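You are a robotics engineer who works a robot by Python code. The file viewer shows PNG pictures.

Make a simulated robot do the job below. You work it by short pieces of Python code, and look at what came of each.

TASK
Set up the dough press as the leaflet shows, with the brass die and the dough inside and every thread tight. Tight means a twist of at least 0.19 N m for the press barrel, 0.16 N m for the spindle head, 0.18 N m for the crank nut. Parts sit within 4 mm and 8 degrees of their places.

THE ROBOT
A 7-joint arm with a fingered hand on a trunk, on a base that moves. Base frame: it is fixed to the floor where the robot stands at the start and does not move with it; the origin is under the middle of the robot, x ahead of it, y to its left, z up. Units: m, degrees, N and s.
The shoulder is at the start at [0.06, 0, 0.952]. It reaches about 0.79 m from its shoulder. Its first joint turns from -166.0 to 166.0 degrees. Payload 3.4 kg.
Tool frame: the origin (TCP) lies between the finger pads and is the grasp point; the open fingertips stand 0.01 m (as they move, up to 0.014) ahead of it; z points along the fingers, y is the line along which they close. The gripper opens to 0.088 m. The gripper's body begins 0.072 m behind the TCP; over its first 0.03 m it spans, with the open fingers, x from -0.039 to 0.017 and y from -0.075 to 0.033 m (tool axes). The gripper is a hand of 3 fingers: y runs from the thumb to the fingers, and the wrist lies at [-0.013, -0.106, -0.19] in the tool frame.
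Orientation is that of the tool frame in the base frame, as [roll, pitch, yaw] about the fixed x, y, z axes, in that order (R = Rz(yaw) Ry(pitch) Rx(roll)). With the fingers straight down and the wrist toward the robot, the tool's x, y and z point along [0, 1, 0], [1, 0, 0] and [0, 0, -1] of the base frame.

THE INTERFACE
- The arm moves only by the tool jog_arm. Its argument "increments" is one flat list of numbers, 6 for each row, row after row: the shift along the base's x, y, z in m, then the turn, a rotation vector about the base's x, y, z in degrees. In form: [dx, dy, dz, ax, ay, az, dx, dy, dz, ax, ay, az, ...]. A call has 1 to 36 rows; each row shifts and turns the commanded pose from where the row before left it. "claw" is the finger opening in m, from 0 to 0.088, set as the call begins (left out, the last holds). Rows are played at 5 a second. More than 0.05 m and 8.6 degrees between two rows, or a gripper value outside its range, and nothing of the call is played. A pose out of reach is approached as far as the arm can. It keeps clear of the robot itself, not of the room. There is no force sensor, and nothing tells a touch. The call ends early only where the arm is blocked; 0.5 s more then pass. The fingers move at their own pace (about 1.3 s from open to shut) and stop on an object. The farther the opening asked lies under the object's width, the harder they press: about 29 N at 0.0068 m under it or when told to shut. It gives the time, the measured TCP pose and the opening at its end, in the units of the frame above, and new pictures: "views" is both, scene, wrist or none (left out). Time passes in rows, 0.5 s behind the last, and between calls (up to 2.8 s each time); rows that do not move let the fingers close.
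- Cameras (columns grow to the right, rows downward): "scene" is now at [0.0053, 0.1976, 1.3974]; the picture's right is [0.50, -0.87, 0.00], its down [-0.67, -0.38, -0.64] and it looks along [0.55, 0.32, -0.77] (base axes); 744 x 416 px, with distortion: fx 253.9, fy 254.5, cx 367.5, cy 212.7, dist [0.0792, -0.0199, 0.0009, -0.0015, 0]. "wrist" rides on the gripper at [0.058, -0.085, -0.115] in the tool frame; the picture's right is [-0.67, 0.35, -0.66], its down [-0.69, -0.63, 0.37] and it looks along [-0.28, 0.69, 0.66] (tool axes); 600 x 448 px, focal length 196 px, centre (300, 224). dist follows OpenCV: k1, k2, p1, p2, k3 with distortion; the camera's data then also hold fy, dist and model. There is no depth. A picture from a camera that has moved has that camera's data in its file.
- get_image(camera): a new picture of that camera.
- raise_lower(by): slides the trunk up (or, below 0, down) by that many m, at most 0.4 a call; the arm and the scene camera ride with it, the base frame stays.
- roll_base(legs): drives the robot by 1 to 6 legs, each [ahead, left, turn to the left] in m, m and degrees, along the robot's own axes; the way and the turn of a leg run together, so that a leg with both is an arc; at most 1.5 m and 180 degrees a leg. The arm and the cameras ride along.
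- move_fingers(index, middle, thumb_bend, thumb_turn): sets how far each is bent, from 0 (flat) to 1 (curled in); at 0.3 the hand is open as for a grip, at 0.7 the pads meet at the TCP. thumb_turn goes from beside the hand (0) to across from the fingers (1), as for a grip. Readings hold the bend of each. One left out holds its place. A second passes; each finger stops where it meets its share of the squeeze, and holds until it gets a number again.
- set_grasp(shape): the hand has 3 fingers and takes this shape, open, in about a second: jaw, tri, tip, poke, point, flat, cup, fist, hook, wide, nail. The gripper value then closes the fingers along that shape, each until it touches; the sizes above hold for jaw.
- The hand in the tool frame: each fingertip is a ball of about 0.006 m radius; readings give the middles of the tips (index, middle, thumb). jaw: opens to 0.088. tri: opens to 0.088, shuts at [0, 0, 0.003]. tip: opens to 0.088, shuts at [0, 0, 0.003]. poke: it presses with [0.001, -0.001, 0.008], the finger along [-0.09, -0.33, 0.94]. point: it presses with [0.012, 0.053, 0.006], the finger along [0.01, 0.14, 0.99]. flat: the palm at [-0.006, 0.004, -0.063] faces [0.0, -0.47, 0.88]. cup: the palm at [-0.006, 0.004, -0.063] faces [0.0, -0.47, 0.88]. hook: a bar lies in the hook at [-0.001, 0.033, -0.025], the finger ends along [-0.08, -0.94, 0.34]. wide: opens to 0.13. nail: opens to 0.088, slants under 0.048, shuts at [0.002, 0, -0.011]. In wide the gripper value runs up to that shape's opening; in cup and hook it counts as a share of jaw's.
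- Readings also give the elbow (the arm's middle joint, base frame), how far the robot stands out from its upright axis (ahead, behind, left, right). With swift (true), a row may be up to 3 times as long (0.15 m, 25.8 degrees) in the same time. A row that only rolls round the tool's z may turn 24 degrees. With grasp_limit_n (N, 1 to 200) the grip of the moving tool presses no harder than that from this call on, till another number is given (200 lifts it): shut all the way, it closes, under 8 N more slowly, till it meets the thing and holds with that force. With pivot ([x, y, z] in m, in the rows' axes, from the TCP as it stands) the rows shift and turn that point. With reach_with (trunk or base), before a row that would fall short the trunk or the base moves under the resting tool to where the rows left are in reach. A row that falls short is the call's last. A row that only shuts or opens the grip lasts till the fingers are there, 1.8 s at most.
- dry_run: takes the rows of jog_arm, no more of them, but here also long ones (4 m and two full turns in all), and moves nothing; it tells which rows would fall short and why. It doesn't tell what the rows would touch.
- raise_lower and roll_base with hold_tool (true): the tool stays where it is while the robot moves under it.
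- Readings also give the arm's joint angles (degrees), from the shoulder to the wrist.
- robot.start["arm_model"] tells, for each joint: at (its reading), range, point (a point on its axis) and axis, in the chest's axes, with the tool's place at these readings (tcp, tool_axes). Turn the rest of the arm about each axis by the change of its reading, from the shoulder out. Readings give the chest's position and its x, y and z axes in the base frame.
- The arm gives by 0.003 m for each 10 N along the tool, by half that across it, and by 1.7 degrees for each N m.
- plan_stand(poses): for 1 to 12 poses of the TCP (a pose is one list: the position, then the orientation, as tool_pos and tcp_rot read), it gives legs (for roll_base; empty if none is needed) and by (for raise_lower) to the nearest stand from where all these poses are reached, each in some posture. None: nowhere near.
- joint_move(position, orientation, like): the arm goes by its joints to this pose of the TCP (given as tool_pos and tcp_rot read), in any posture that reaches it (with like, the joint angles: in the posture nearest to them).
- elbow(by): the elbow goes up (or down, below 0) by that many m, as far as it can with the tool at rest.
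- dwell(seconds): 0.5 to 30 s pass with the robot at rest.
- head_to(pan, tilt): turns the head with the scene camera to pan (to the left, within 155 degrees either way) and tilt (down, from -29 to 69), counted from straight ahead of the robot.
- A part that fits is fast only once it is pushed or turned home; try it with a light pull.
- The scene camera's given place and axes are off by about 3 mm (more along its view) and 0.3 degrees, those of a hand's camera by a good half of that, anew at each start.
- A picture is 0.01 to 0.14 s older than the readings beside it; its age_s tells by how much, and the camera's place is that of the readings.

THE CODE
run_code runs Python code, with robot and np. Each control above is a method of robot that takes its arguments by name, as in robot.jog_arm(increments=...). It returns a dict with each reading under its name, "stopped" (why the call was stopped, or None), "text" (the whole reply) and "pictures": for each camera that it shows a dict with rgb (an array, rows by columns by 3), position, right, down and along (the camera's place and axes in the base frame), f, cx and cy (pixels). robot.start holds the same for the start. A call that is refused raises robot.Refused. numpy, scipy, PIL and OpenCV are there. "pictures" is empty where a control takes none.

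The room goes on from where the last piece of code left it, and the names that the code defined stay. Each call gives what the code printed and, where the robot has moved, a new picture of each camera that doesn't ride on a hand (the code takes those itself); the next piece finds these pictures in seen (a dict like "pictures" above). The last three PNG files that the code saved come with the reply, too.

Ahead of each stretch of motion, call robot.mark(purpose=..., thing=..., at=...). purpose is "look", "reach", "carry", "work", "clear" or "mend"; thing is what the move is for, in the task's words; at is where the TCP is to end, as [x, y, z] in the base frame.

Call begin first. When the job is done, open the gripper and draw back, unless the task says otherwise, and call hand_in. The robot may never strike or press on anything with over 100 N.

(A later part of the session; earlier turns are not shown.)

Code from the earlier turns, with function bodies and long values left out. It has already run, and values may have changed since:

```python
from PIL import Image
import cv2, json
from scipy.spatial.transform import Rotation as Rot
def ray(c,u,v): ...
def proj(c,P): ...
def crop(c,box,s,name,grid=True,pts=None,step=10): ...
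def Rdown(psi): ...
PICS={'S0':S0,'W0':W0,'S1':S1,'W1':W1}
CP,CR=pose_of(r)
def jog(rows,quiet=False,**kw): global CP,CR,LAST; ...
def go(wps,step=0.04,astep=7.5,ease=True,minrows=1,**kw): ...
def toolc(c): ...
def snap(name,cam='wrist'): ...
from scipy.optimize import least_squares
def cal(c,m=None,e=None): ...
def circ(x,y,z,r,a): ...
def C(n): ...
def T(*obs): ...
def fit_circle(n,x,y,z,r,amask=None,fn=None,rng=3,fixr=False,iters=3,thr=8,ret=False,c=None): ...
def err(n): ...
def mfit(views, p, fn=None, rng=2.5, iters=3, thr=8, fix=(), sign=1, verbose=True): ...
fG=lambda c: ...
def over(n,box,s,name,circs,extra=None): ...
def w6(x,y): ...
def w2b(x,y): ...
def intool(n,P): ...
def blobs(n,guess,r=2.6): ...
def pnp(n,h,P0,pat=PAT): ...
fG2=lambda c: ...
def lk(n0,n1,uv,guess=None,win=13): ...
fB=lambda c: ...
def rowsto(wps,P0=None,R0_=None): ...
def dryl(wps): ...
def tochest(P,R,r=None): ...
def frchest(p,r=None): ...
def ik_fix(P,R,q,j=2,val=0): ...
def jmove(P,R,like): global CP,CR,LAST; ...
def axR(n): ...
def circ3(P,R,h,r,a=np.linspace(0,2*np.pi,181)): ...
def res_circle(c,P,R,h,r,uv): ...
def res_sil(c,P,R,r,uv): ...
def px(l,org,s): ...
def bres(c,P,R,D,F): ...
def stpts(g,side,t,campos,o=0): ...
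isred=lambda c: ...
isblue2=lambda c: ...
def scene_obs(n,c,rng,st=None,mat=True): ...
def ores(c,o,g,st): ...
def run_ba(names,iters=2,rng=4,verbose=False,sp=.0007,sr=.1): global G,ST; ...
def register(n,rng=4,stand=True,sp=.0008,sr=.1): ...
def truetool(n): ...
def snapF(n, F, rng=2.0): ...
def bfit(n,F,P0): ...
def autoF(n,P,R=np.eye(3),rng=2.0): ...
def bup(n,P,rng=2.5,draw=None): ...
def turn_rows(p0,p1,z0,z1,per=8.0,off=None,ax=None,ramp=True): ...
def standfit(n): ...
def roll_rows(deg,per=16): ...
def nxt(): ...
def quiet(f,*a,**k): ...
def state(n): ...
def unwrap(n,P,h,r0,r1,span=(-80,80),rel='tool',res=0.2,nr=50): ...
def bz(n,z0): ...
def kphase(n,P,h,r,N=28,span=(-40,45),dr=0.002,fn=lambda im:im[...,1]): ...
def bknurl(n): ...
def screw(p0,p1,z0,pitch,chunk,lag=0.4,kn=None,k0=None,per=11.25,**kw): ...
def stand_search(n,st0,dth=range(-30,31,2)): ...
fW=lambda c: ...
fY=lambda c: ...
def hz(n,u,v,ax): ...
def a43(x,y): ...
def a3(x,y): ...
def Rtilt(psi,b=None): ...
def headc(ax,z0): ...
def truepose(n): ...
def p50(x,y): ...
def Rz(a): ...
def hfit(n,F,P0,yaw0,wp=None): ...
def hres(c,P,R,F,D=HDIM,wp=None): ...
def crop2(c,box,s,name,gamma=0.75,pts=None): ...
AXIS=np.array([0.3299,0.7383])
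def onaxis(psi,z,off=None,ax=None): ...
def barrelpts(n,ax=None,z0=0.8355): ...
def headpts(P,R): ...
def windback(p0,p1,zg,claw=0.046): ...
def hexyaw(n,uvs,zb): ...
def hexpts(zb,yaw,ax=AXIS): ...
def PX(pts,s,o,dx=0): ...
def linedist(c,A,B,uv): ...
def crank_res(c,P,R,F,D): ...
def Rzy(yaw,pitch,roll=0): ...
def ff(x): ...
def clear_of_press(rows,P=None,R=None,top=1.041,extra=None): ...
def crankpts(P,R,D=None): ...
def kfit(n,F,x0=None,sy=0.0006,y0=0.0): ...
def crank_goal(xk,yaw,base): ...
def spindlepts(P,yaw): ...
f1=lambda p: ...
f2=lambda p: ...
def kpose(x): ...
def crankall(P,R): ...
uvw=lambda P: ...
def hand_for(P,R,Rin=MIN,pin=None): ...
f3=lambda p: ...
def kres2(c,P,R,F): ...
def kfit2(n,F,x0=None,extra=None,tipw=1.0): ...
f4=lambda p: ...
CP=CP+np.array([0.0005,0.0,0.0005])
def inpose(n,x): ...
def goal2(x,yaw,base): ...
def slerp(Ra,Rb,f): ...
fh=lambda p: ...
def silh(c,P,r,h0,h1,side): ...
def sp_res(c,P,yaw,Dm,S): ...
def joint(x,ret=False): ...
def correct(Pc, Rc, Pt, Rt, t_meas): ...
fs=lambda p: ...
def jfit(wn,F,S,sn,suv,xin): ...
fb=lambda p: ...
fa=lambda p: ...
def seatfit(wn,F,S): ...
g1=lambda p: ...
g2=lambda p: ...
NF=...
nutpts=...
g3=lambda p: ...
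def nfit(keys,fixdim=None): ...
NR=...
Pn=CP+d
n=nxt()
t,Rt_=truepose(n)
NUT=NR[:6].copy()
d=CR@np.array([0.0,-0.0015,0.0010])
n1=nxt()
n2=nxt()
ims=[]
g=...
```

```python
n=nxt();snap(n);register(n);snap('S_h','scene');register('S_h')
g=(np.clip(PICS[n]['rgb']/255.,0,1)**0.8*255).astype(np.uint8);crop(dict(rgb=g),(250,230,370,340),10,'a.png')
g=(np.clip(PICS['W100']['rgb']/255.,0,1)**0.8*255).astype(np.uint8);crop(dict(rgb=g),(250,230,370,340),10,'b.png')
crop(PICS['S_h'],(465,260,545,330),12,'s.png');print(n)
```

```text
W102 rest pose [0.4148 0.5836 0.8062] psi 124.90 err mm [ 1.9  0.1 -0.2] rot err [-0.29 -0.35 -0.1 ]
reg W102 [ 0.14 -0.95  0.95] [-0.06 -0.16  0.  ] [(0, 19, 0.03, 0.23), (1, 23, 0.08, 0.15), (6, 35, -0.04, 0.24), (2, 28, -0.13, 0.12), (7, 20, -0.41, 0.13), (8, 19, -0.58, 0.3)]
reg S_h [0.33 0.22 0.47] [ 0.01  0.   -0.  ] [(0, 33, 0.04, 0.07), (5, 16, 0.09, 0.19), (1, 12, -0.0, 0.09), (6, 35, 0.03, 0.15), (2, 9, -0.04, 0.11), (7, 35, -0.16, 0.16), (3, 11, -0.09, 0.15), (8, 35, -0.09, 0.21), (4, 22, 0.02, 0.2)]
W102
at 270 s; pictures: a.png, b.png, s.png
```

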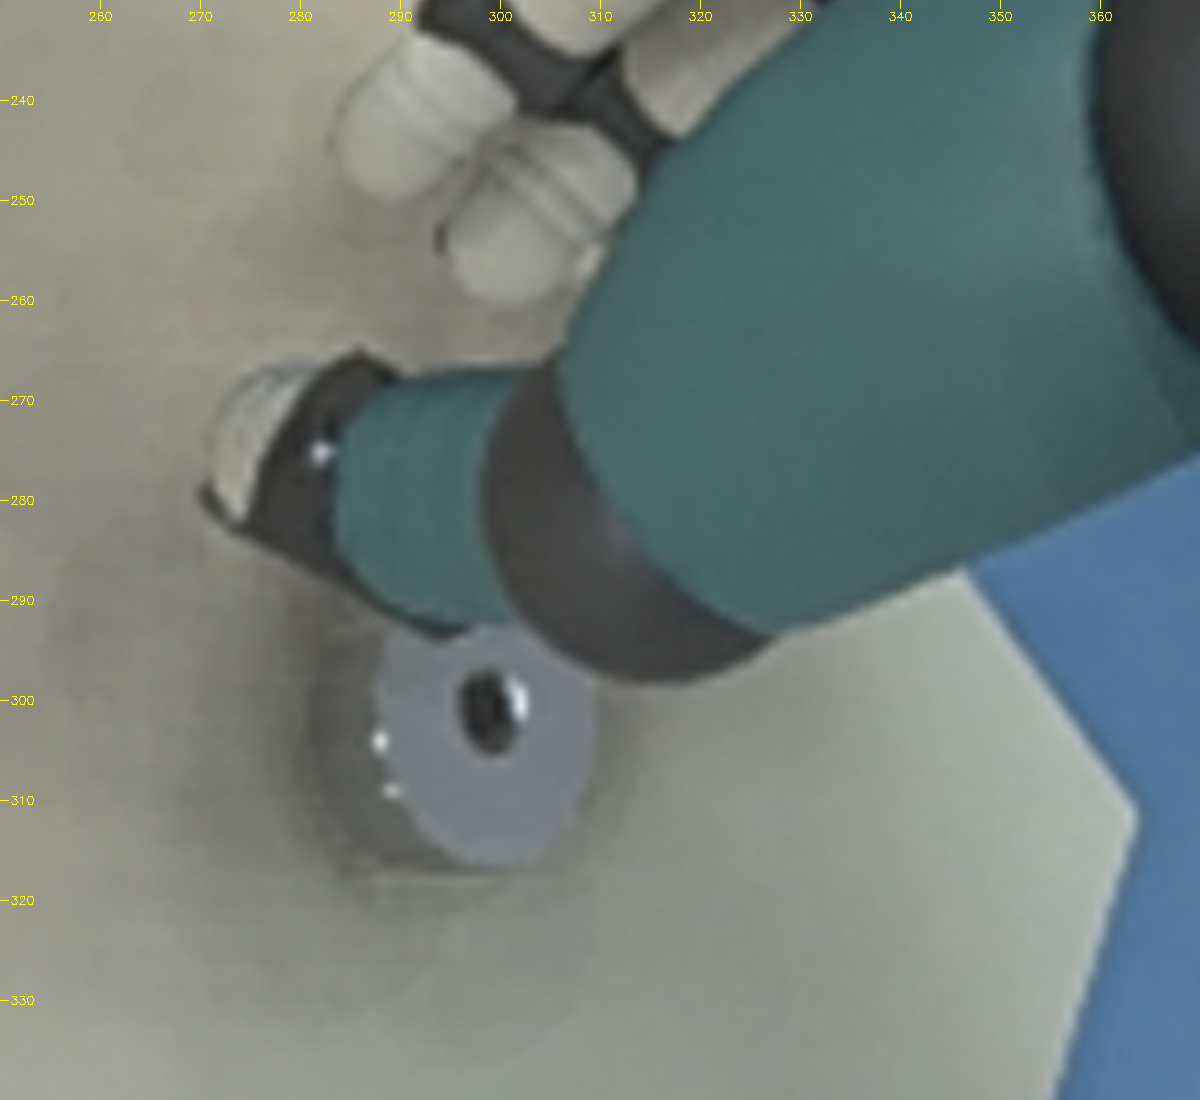

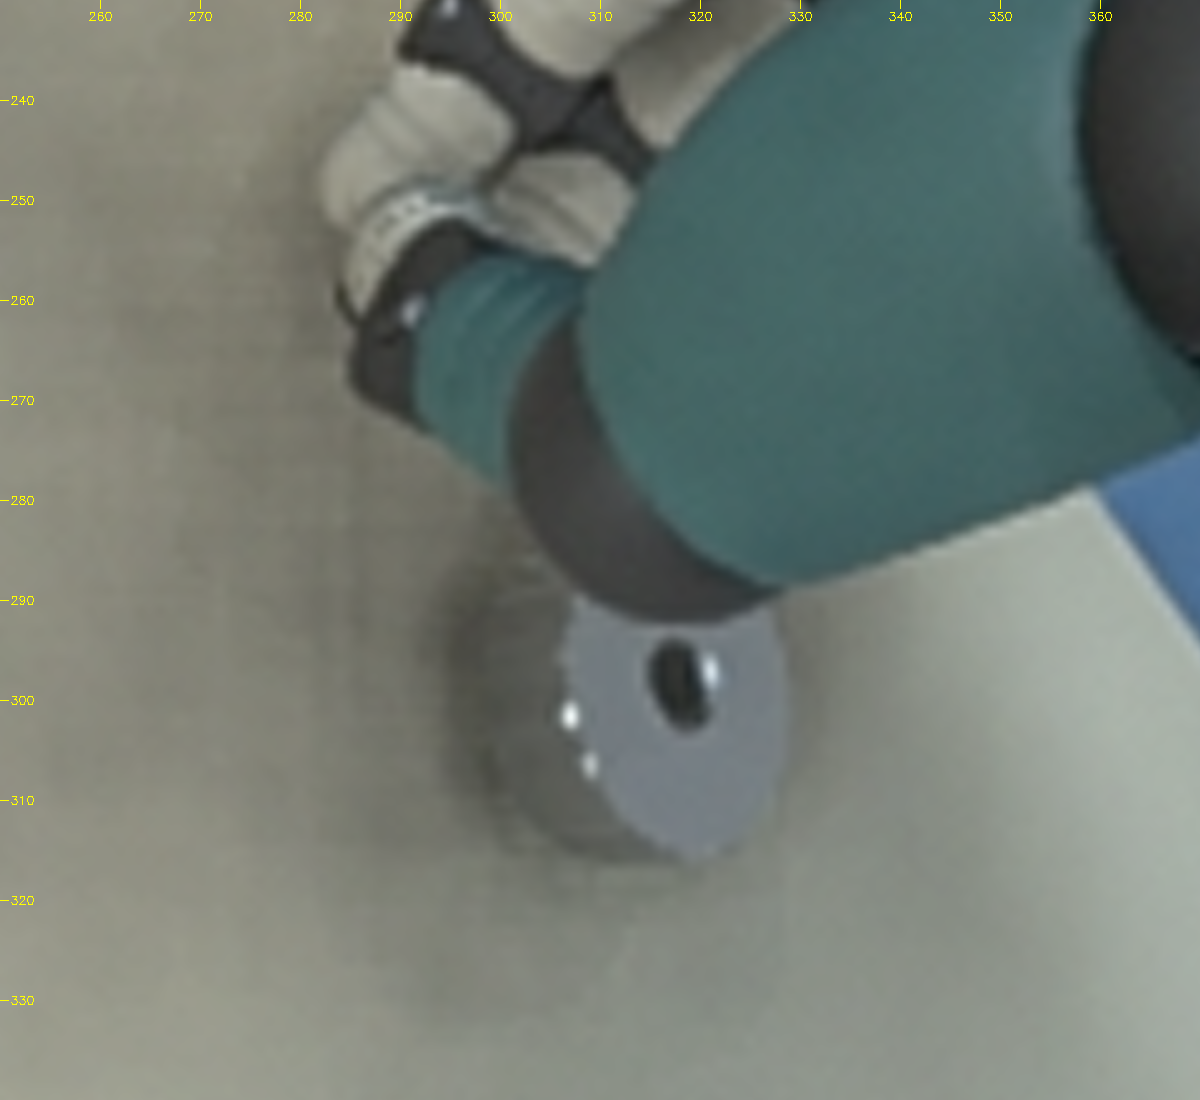

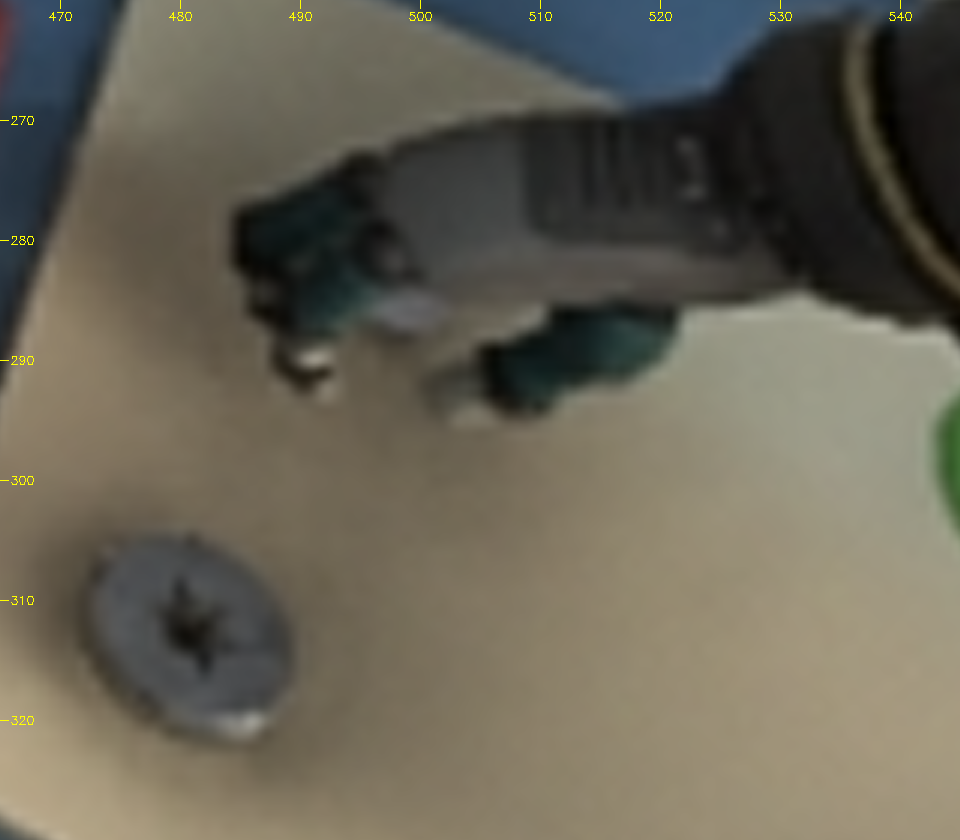

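```python
g4=lambda p:PX(p,10,(250,230))
NF['W102']=dict(top=g4([(380,660),(376,710),(382,745),(394,792),(440,848),(500,868),(555,838),(588,770),(595,710)]),hole=g4([(490,665),(458,700),(468,742),(497,757),(522,735),(527,700)]),bot=g4([(305,740),(318,810),(355,865)]))
NF['W100']=dict(top=g4([(575,600),(565,660),(571,716),(592,765),(640,830),(700,860),(755,830),(785,750),(788,680),(775,610)]),hole=g4([(675,635),(647,665),(660,715),(690,733),(715,705),(717,665)]),bot=g4([(482,680),(495,760),(535,825),(590,860)]))
register('W100')
for mode in ('reg','raw'):
    keys=['W100','W102']
    def f(x):
        o=[]
        for i,k in enumerate(keys):
            c=C(k) if mode=='reg' else cal(PICS[k]);P=x[:3]+x[6+3*i:9+3*i];F=NF[k]
            o+=[res_circle(c,P,np.eye(3),x[3],x[4],F['top'])/.3,res_circle(c,P,np.eye(3),x[3],x[5],F['hole'])/.4,res_circle(c,P,np.eye(3),0,x[4]+0.0003,F['bot'])/.6]
        return np.concatenate(o+[x[6:]/(0.0006 if mode=='reg' else 0.0008),[(x[2]+x[3]-(0.7828 if mode=='reg' else 0.7817))/0.0006]])
    s=least_squares(f,np.r_[0.45,0.61,NUT[2:],np.zeros(6)],x_scale=1e-3,loss='soft_l1');print(mode,s.x[:6],(s.x[6:]*1e3).round(1),s.fun.std().round(2))
    t,Rt_=truepose('W102') if mode=='reg' else toolc(PICS['W102']);q=Rt_.T@(s.x[:3]+s.x[9:12]-t);print(' nut base in tool',q,'top z',q[2]-s.x[3],'t',t,'CP',CP)
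    if mode=='reg': NR=s.x.copy();qn=q
```

```text
reg W100 [ 1.68 -1.51  0.05] [-0.17 -0.22  0.03] [(0, 18, 0.1, 0.35), (1, 22, 0.13, 0.2), (6, 35, -0.06, 0.27), (2, 28, -0.19, 0.12), (7, 22, -0.5, 0.15), (8, 18, -0.9, 0.26)]
reg [0.4507 0.5982 0.7728 0.01   0.0127 0.0039] [-0.1  0.2  0.1  0.1 -0.2 -0.1] 0.72
 nut base in tool [-0.0382 -0.0094  0.033 ] top z 0.023050084590974153 t [0.4139 0.5842 0.8057] CP [0.413  0.5835 0.8064]
raw [0.4517 0.5984 0.7717 0.01   0.0128 0.0039] [-0.4 -0.1 -0.5  0.4  0.1  0.4] 0.73
 nut base in tool [-0.039  -0.0088  0.0343] top z 0.024288225349131356 t [0.4148 0.5836 0.8062] CP [0.413  0.5835 0.8064]
at 270 s; pictures: none, as the robot has not moved
```

```python
d=CR@np.array([-0.0378,-0.0090,0.0242]);Pn=CP+d
robot.mark(purpose="mend",thing="crank nut",at=[float(x) for x in Pn])
go([(np.r_[Pn[:2]+0.12*(CP[:2]-Pn[:2]),CP[2]-0.002],CR),(Pn+[0,0,0.014],CR),(Pn,CR)],step=0.011,claw=0.038)
n=nxt();snap(n);register(n);t,Rt_=truepose(n);print(t-CP,Rt_.T@(NR[:3]-t))
NUT=NR[:6].copy()
g=(np.clip(PICS[n]['rgb']/255.,0,1)**0.6*255).astype(np.uint8)
crop(dict(rgb=g),(255,225,325,305),14,'b.png',pts=proj(C(n),nutpts(NUT[:3],np.eye(3))));print(n)
```

```text
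t 271.5 pos [0.4496 0.5984 0.7816] psi 125.1 rot [-179.8, 0.0, -144.9] w 0.0373 stop None 
   err mm [ 0.5  0.6 -0.6] rot err [-0.16 -0.11  0.1 ] q [33.6, 75.3, 39.9, 68.6, -7.1, 59.9, -112.2] 
   tips [[0.0049, 0.0248, 0.003], [-0.0091, 0.0248, 0.0031], [0.0004, -0.0248, 0.0022]] bend [0.53, 0.53, 0.54, 1.0]
W103 rest pose [0.4519 0.5989 0.7829] psi 124.94 err mm [2.9 1.  0.7] rot err [-0.22 -0.24 -0.06]
reg W103 [ 0.83 -1.66  0.92] [-0.18 -0.39  0.01] [(0, 21, 0.08, 0.36), (1, 19, 0.14, 0.29), (6, 27, -0.06, 0.22), (2, 27, -0.29, 0.14), (7, 30, -0.45, 0.17), (8, 25, -0.86, 0.26)]
[0.0016 0.0016 0.0005] [ 0.0007 -0.0009  0.0099]
W103
at 271 s; pictures: scene, b.png
```

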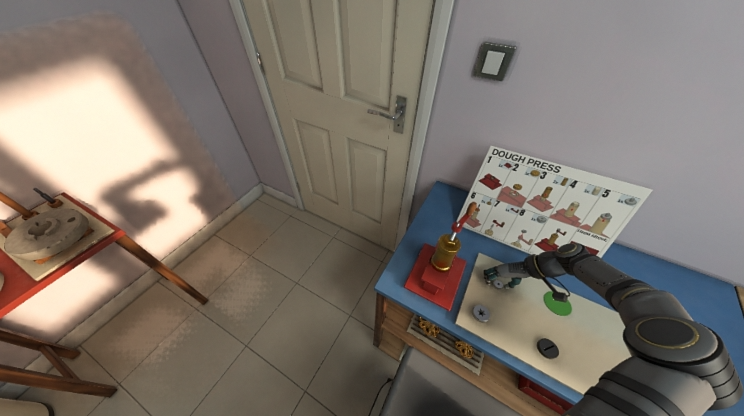

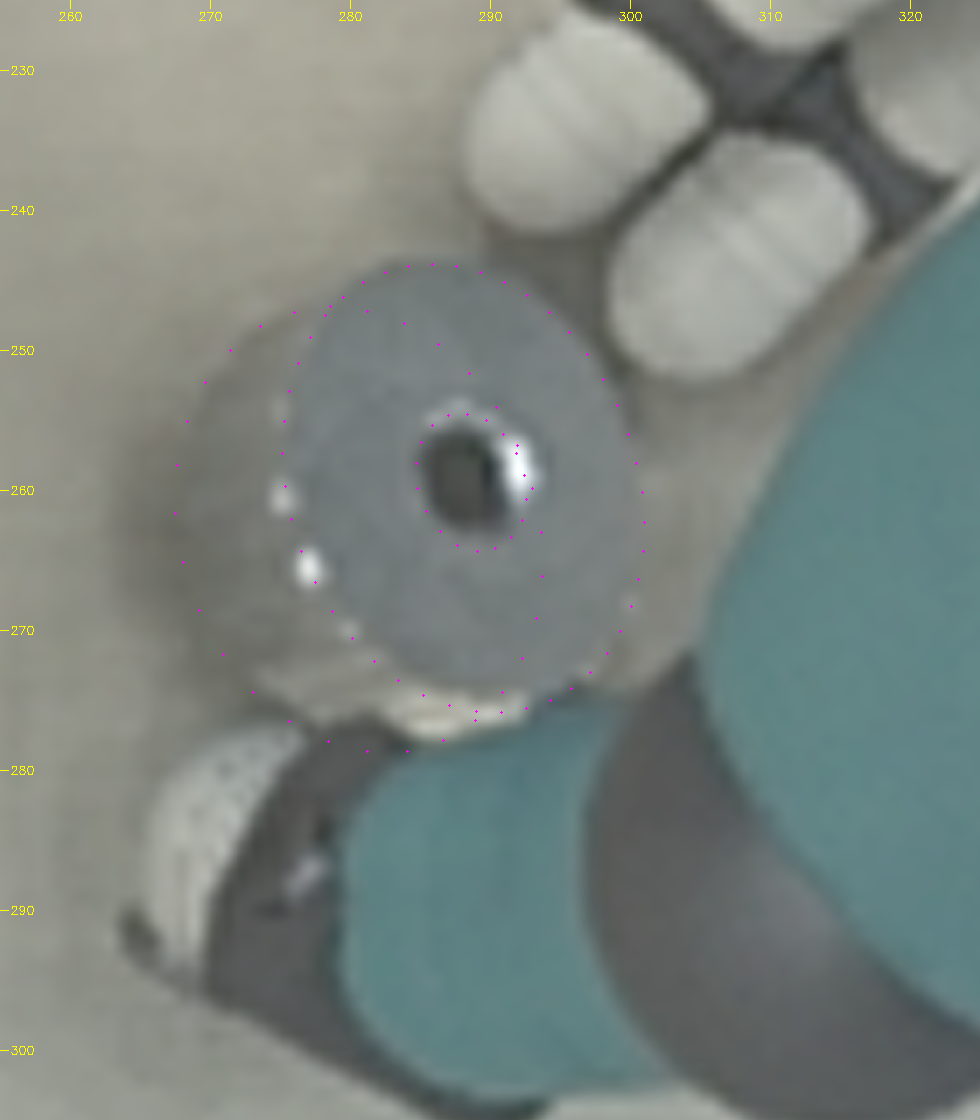

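```python
n='W103';c=cal(PICS[n]);t,Rt_=toolc(PICS[n])
def ballpts(c,P,r=0.006):
    d=P-c['position'];d/=np.linalg.norm(d);a=np.cross(d,[0,0,1]);a/=np.linalg.norm(a);b=np.cross(d,a);th=np.linspace(0,2*np.pi,30)
    return P+r*(np.cos(th)[:,None]*a+np.sin(th)[:,None]*b)
tips=np.array([[0.005,0.0248,0.003],[-0.009,0.0248,0.003],[0,-0.0253,0.0022]])
pts=np.vstack([proj(c,ballpts(c,t+Rt_@q)) for q in tips])
g=(np.clip(PICS[n]['rgb']/255.,0,1)**0.6*255).astype(np.uint8)
crop(dict(rgb=g),(255,220,325,305),14,'b.png',pts=pts)
o,d=ray(c,255+466/14,225+473/14);o=Rt_.T@(o-t);d=Rt_.T@d
for z_ in (-0.0015,0,0.0015): print((o+d*(z_-o[2])/d[2])*1e3)
```

```text
[ 1.8768 -1.8333 -1.5   ]
[ 1.1633 -0.7253 -0.    ]
[0.4498 0.3827 1.5   ]
at 271 s; pictures: b.png
```

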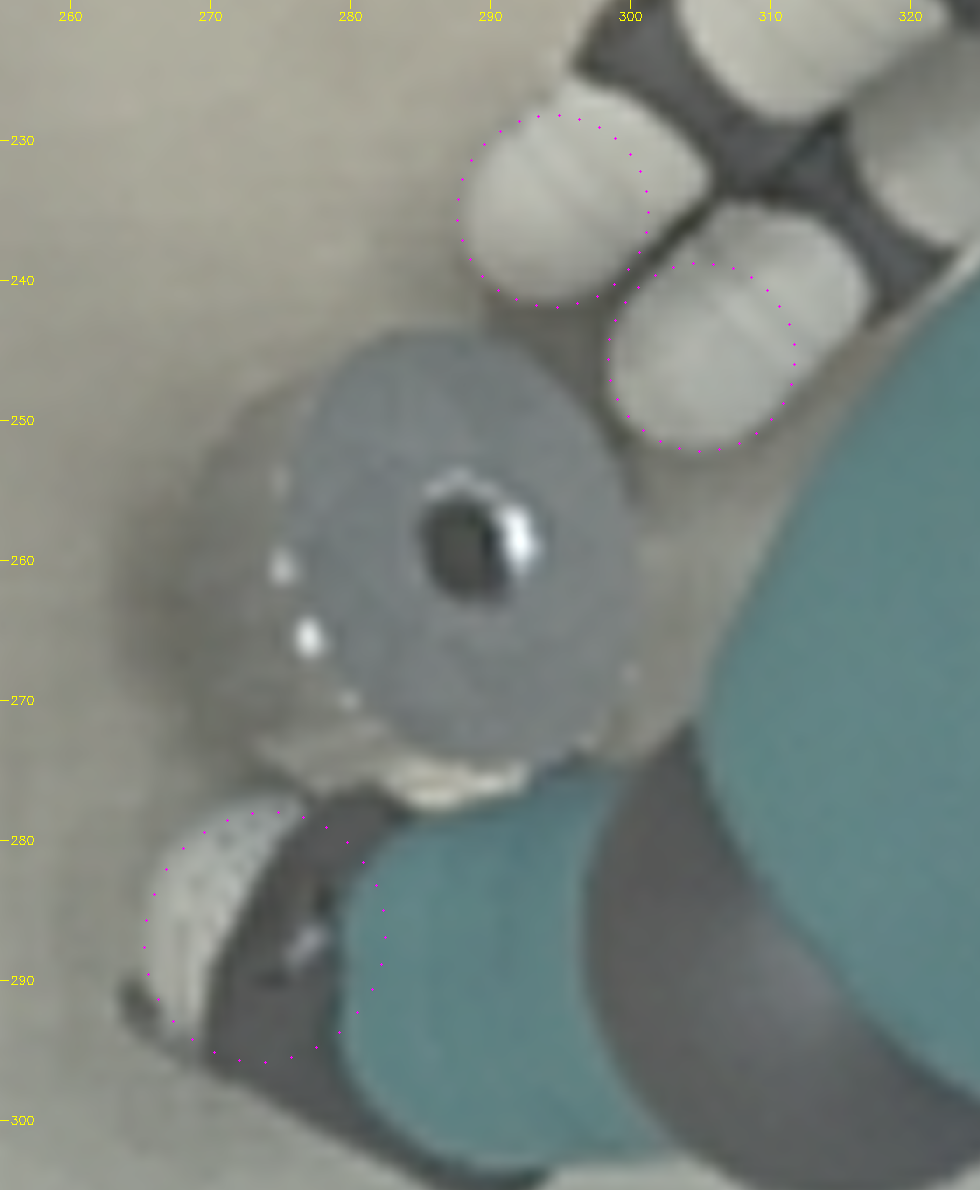

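```python
P0=np.array([0.4168,0.5858,0.777]);cand=[]
for k,c in PICS.items():
    if not k.startswith('W') or int(k[1:])>98: continue
    c=C(k);d=P0-c['position']
    if d@c['along']<0.04: continue
    uv=proj(c,P0[None])[0]
    if 10<uv[0]<590 and 10<uv[1]<440: cand.append((round(float(np.degrees(np.arcsin(-d[2]/np.linalg.norm(d))))),k,uv,float(d@c['along'])))
cand.sort(key=lambda x:x[0]);ims=[]
for el,k,uv,dd in cand[:12]:
    h=0.022/dd*196*1.25
    a=crop(dict(rgb=(np.clip(PICS[k]['rgb']/255.,0,1)**0.8*255).astype(np.uint8)),(uv[0]-h,uv[1]-h,uv[0]+h,uv[1]+h),420/(2*h),None,grid=False,pts=proj(C(k),circ(0.4168,0.5858,0.7688,0.013,np.linspace(0,6.28,24))));a=cv2.resize(a,(420,420));cv2.putText(a,'%s %d'%(k,el),(5,20),0,0.7,(255,255,0),2);ims.append(a)
Image.fromarray(np.vstack([np.hstack(ims[i:i+4]) for i in range(0,12,4)])).save('w.png')
crop(PICS['W79'],(300,135,420,205),12,'a.png');
```

```text
at 271 s; pictures: w.png, a.png
```

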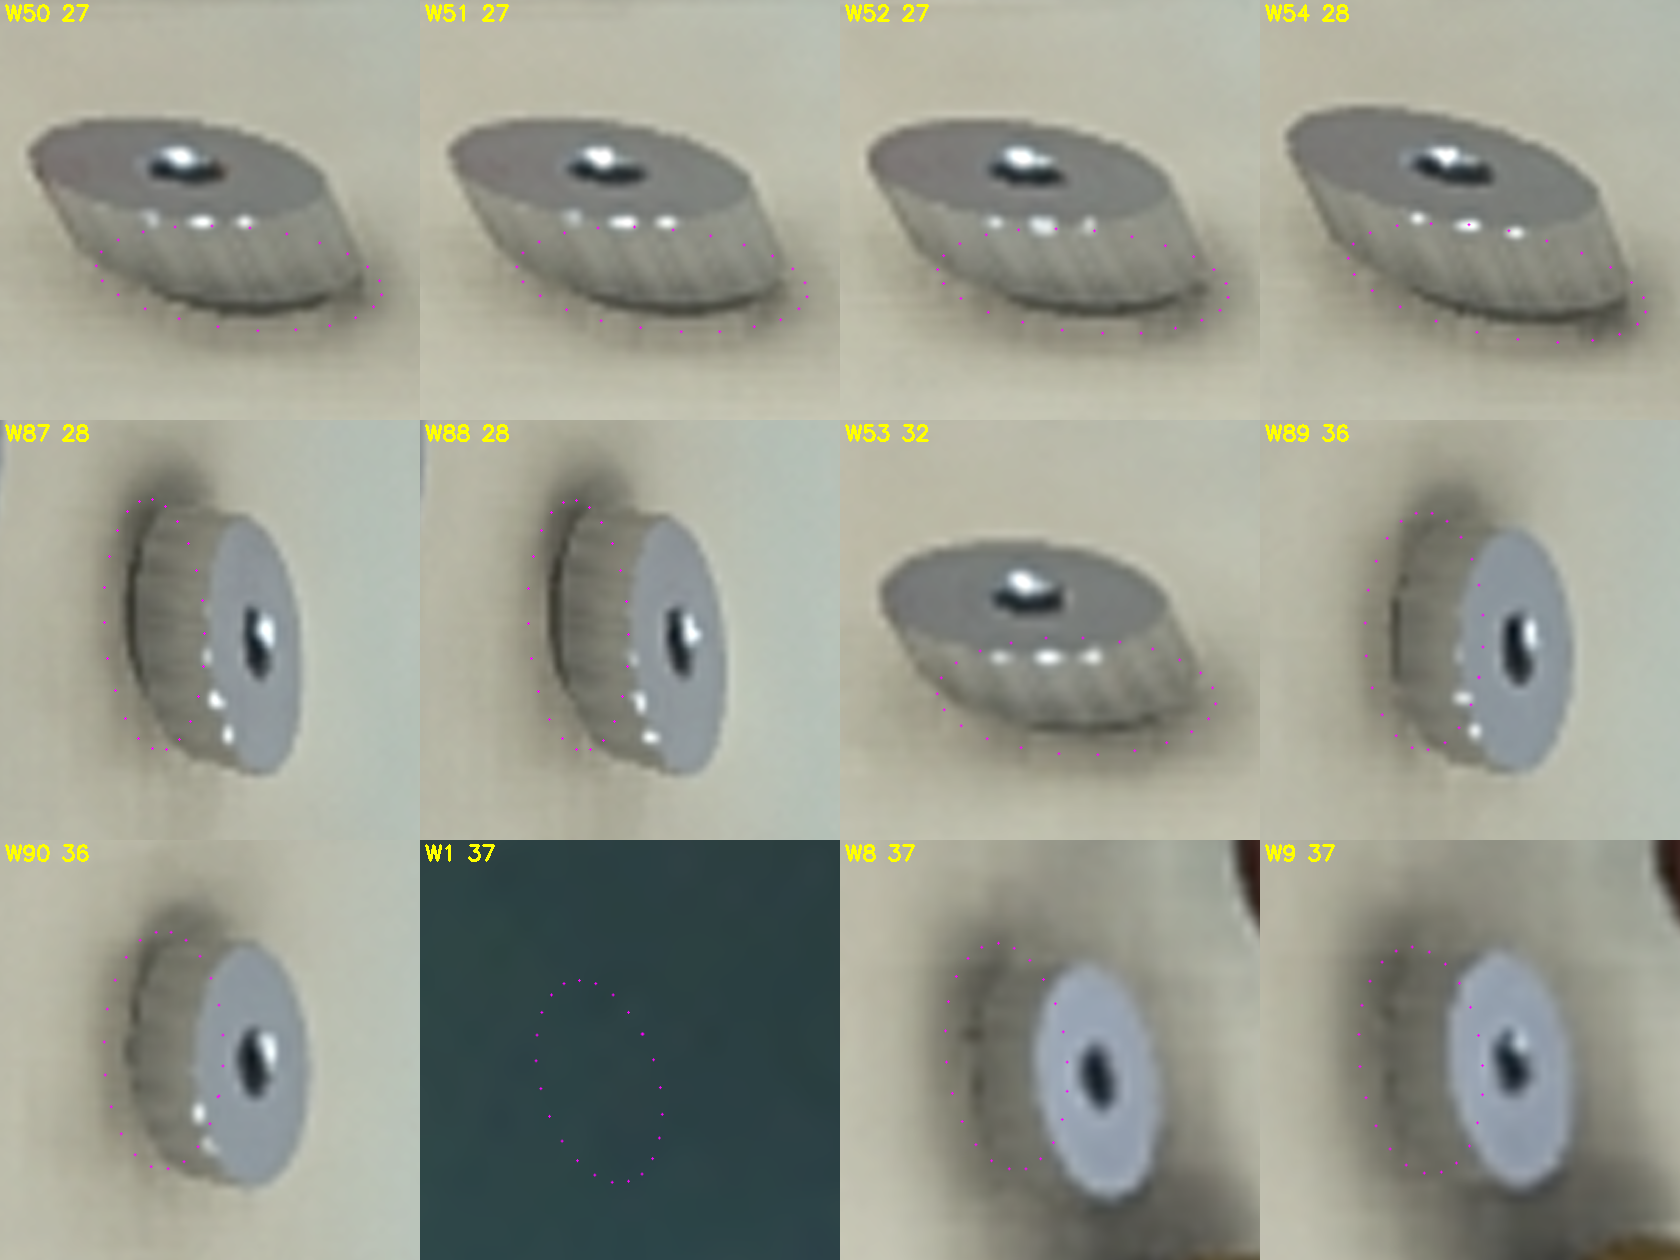

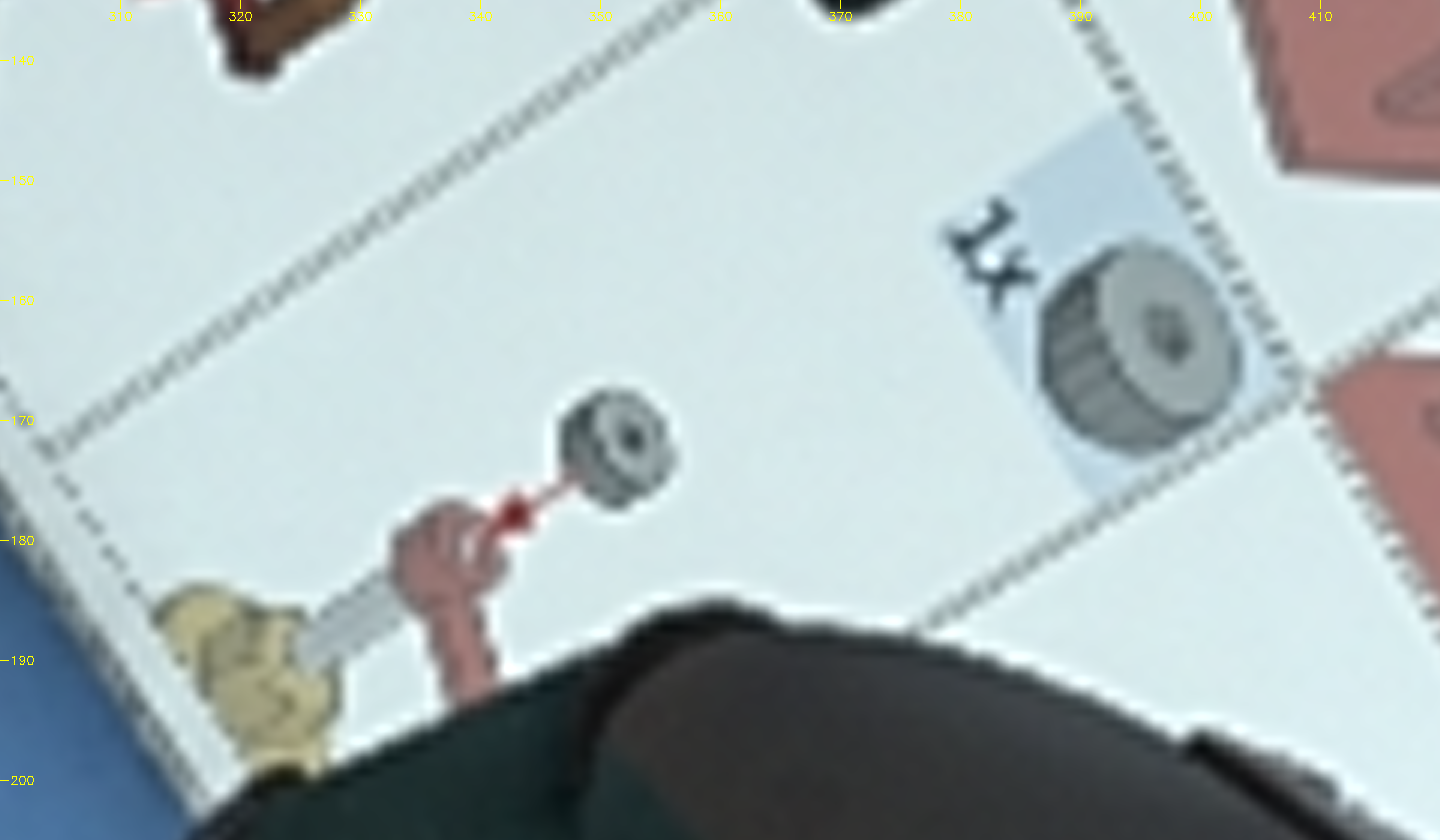

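```python
d=CR@np.array([0.0015,-0.0004,0.0023])
robot.mark(purpose="mend",thing="crank nut",at=[float(x) for x in CP+d])
jog(np.vstack([np.r_[d,0,0,0],np.zeros((3,6))]),claw=0.021,grasp_limit_n=6)
n1=nxt();snap(n1)
def nutview(k,s=14,pts=None,box=(262,230,322,295),gam=0.7):
    g=(np.clip(PICS[k]['rgb']/255.,0,1)**gam*255).astype(np.uint8);return crop(dict(rgb=g),box,s,None,pts=pts)
Image.fromarray(nutview(n1,16)).save('b.png')
```

```text
t 273.0 pos [0.449 0.596 0.78 ] psi 125.0 rot [-179.8, 0.1, -145.0] w 0.0222 stop None 
   err mm [ 0.9 -0.6  0.1] rot err [-0.11 -0.2  -0.  ] q [33.9, 75.3, 39.9, 69.2, -7.1, 59.5, -112.4] 
   tips [[0.0042, 0.0168, 0.0029], [-0.0085, 0.017, 0.0033], [0.0004, -0.0162, 0.0023]] bend [0.6, 0.61, 0.6, 1.0]
W104 rest pose [0.4497 0.5964 0.78  ] psi 125.07 err mm [ 1.6 -0.3  0.1] rot err [-0.31 -0.31  0.07]
at 273 s; pictures: scene, b.png
```

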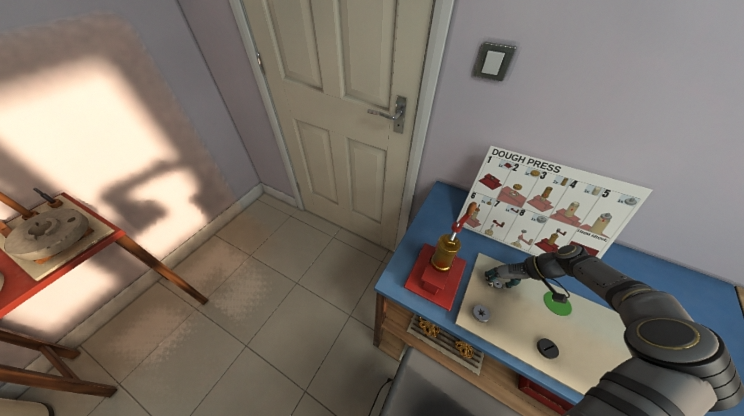

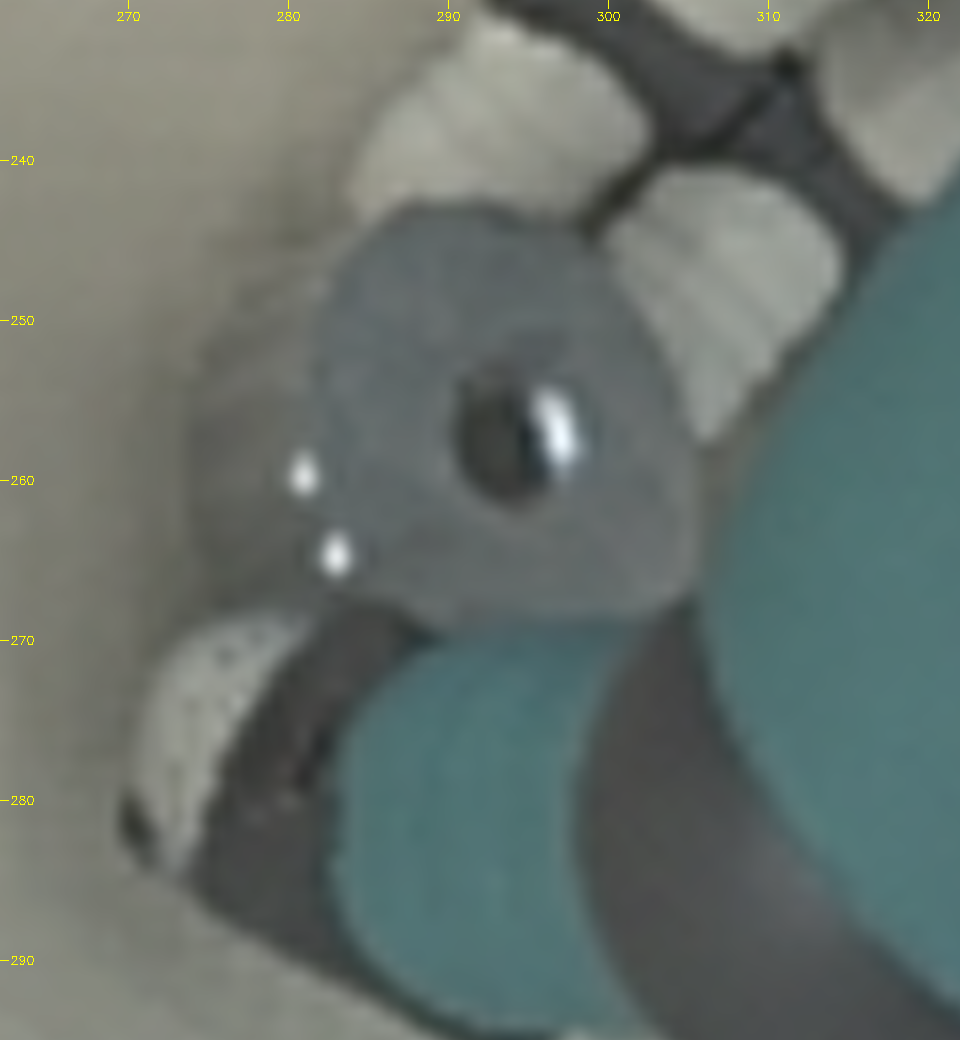

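```python
robot.mark(purpose="carry",thing="crank nut",at=[float(AXIS[0]),float(AXIS[1]),1.047])
jog([[0,0,d,0,0,0] for d in (0.003,0.006,0.008,0.008,0.005)])
n2=nxt();snap(n2)
Image.fromarray(np.hstack([nutview(n1),nutview(n2)])).save('b.png')
```

```text
t 274.4 pos [0.449  0.5969 0.8115] psi 125.0 rot [-179.7, 0.1, -145.0] w 0.0221 stop None 
   err mm [0.9 0.3 1.6] rot err [-0.19 -0.25 -0.  ] q [35.2, 70.7, 41.1, 72.3, -6.2, 60.7, -110.9] 
   tips [[0.0042, 0.0168, 0.0029], [-0.0087, 0.0157, 0.0028], [0.0004, -0.0162, 0.0023]] bend [0.6, 0.61, 0.6, 1.0]
W105 rest pose [0.4481 0.5984 0.8097] psi 124.93 err mm [ 0.   1.8 -0.2] rot err [-0.18 -0.31 -0.07]
at 274 s; pictures: scene, b.png
```

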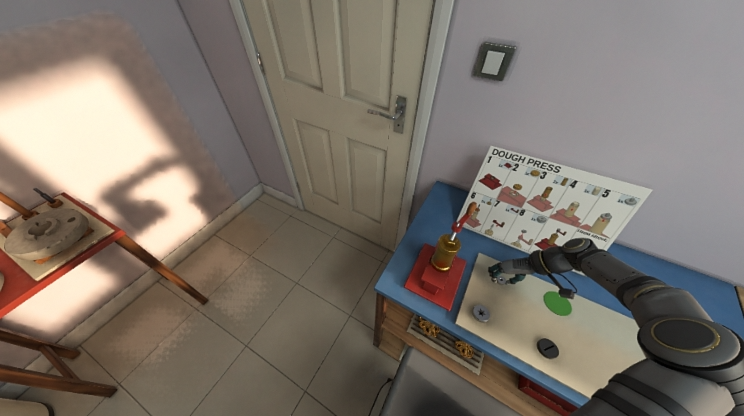

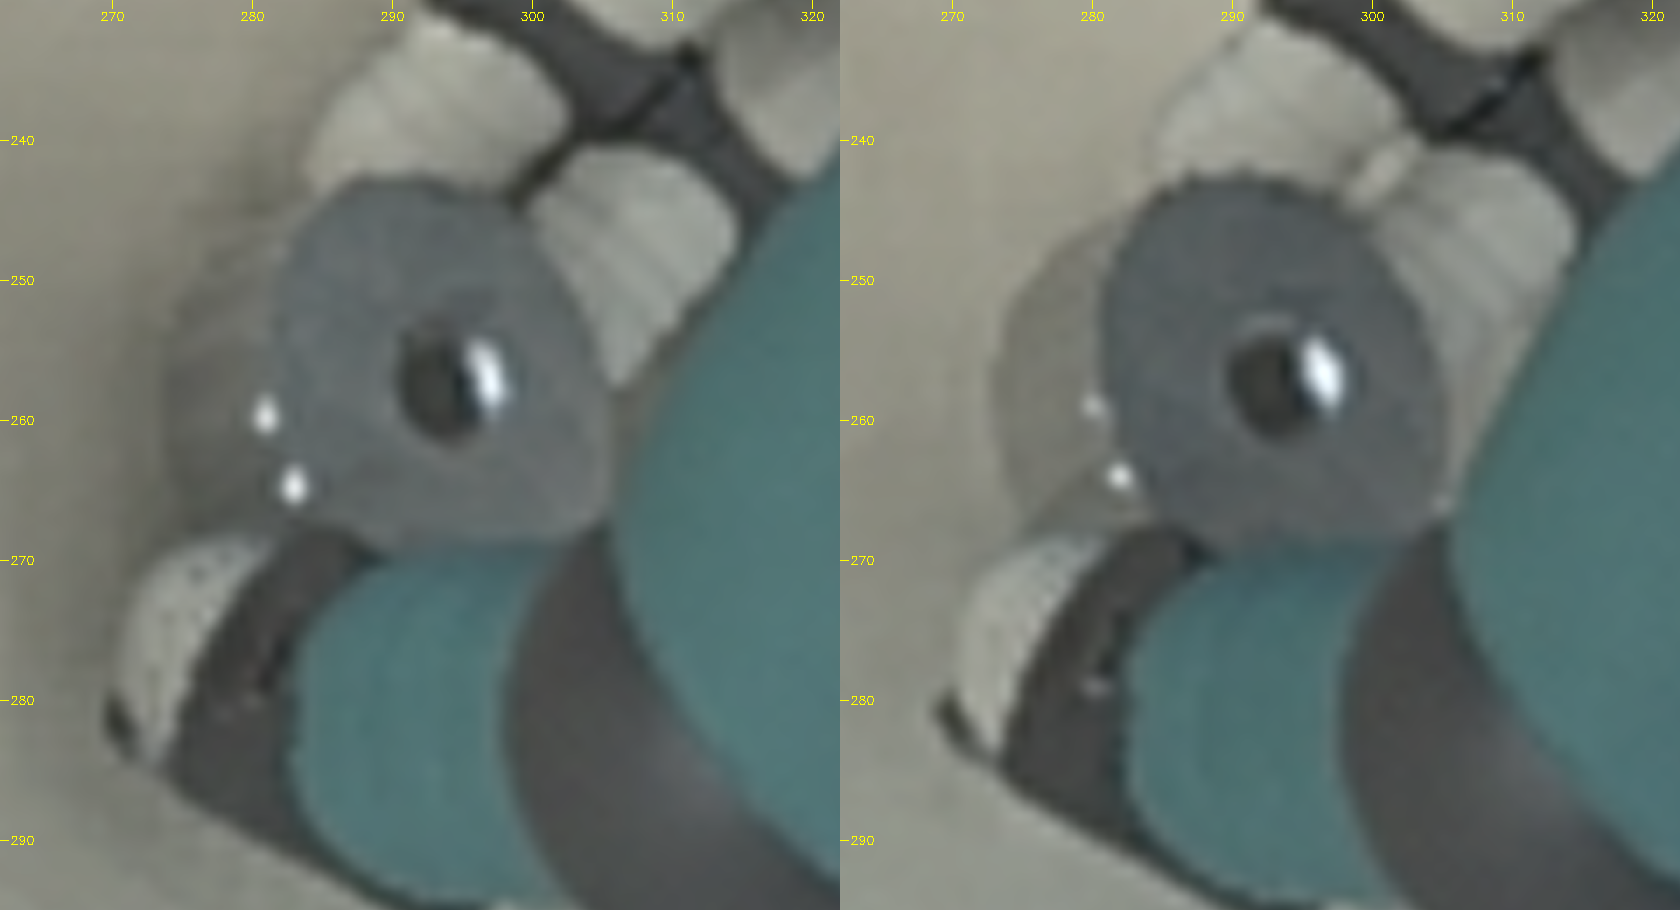

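```python
go([(np.array([0.432,0.618,0.90]),Rdown(143))],step=0.018,astep=5)
n3=nxt();snap(n3)
Image.fromarray(np.hstack([nutview(n2),nutview(n3)])).save('b.png')
```

```text
t 276.4 pos [0.4332 0.6196 0.9008] psi 143.0 rot [-179.8, 0.0, -127.0] w 0.0222 stop None 
   err mm [1.2 1.6 0.8] rot err [-0.12 -0.16 -0.  ] q [30.8, 62.9, 45.8, 68.9, -7.9, 78.0, -115.3] 
   tips [[0.0047, 0.0162, 0.003], [-0.0087, 0.0157, 0.0028], [0.0002, -0.0178, 0.0019]] bend [0.61, 0.61, 0.6, 1.0]
W106 rest pose [0.4338 0.6204 0.9007] psi 142.97 err mm [1.8 2.4 0.7] rot err [-0.05 -0.49 -0.02]
at 276 s; pictures: scene, b.png
```

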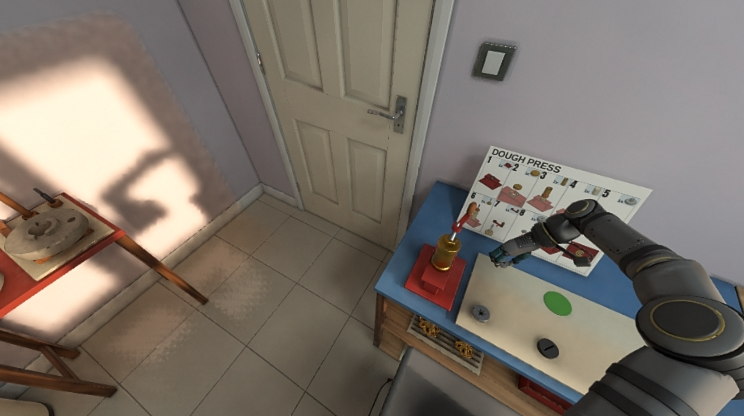

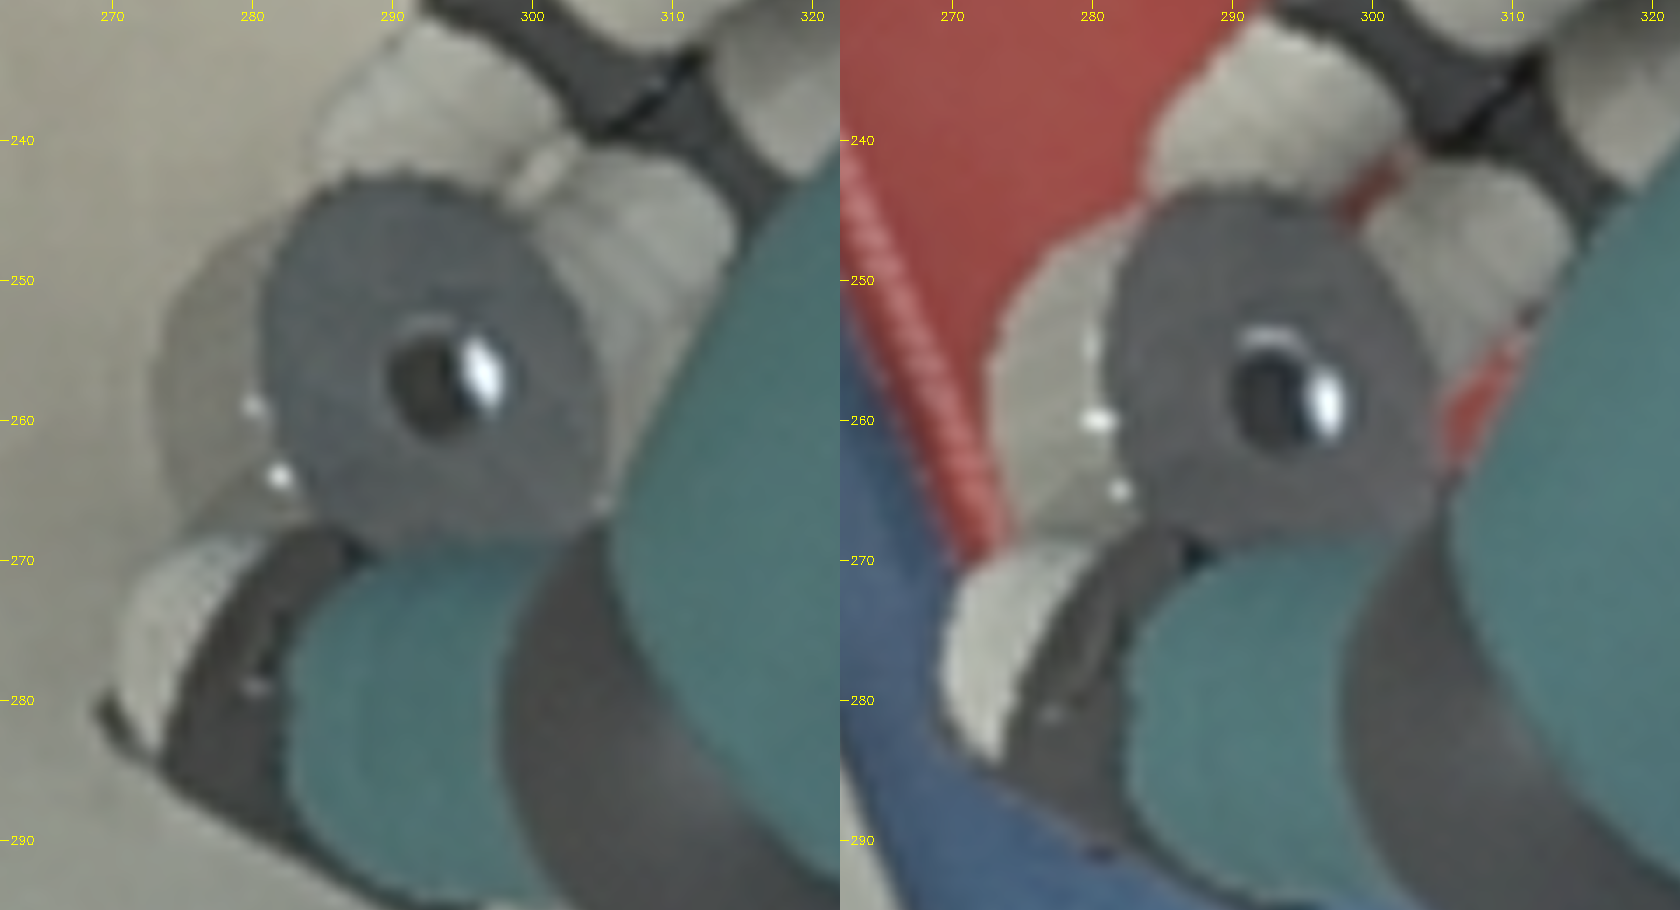

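```python
g5=lambda p:PX(p,14,(262,230),840)
def nin(n,F,x0=None,ysd=0.0005):
    c=cal(PICS[n]);t,Rt_=toolc(PICS[n])
    def pose(x):
        R=Rt_@Rot.from_rotvec(np.radians([x[3],x[4],0])).as_matrix()@np.diag([1,-1,-1.]);return t+Rt_@x[:3]-R[:,2]*NUT[3],R
    def f(x):
        P,R=pose(x);o=[res_circle(c,P,R,NUT[3],NUT[4],F['top'])/.3,res_circle(c,P,R,NUT[3],NUT[5],F['hole'])/.4]
        if 'bot' in F:o.append(res_circle(c,P,R,0,NUT[4]+0.0002,F['bot'])/.4)
        mid=Rt_.T@(P+R[:,2]*0.005-t)
        return np.concatenate(o+[[(mid[1]+0.0002)/ysd]])
    s=least_squares(f,np.r_[0,0,-0.002,0,0] if x0 is None else x0,x_scale=[1e-3]*3+[1]*2,loss='soft_l1');cov=np.linalg.inv(s.jac.T@s.jac)
    print(n,'top centre in tool',(s.x[:3]*1e3).round(2),'tilt about x,y',s.x[3:].round(1),'sd',(np.sqrt(np.diag(cov))*[1e3,1e3,1e3,1,1]).round(2),'rms',s.fun.std().round(2));return s.x,*pose(s.x)
N106=dict(top=g5([(1230,185),(1300,197),(1370,250),(1420,335),(1443,430),(1438,500),(1165,197),(1120,250),(1102,330),(1105,410),(1130,490)]),hole=g5([(1270,330),(1232,360),(1232,415),(1280,457),(1325,440),(1343,400),(1315,345)]),bot=g5([(1080,228),(1025,270),(992,345),(987,420),(1000,495)]))
xn,Pn_,Rn_=nin('W106',N106)
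g5=lambda p:PX(p,16,(262,230))
N104=dict(top=g5([(450,203),(530,213),(610,265),(670,360),(700,470),(695,560),(380,222),(328,290),(310,380),(313,470),(345,555)]),hole=g5([(495,362),(455,400),(460,465),(510,508),(560,480),(578,435),(545,378)]),bot=g5([(215,330),(188,420),(188,500)]))
x104,_,_=nin('W104',N104)
Image.fromarray(nutview('W106',16,proj(cal(PICS['W106']),nutpts(Pn_,Rn_)))).save('b.png')
```

```text
W106 top centre in tool [-0.7   0.09 -3.92] tilt about x,y [1.7 1.8] sd [0.28 0.46 0.59 1.03 0.99] rms 0.78
W104 top centre in tool [-1.18  1.14 -3.71] tilt about x,y [1.1 0.7] sd [0.68 1.25 1.54 1.27 1.29] rms 0.93
at 276 s; pictures: b.png
```

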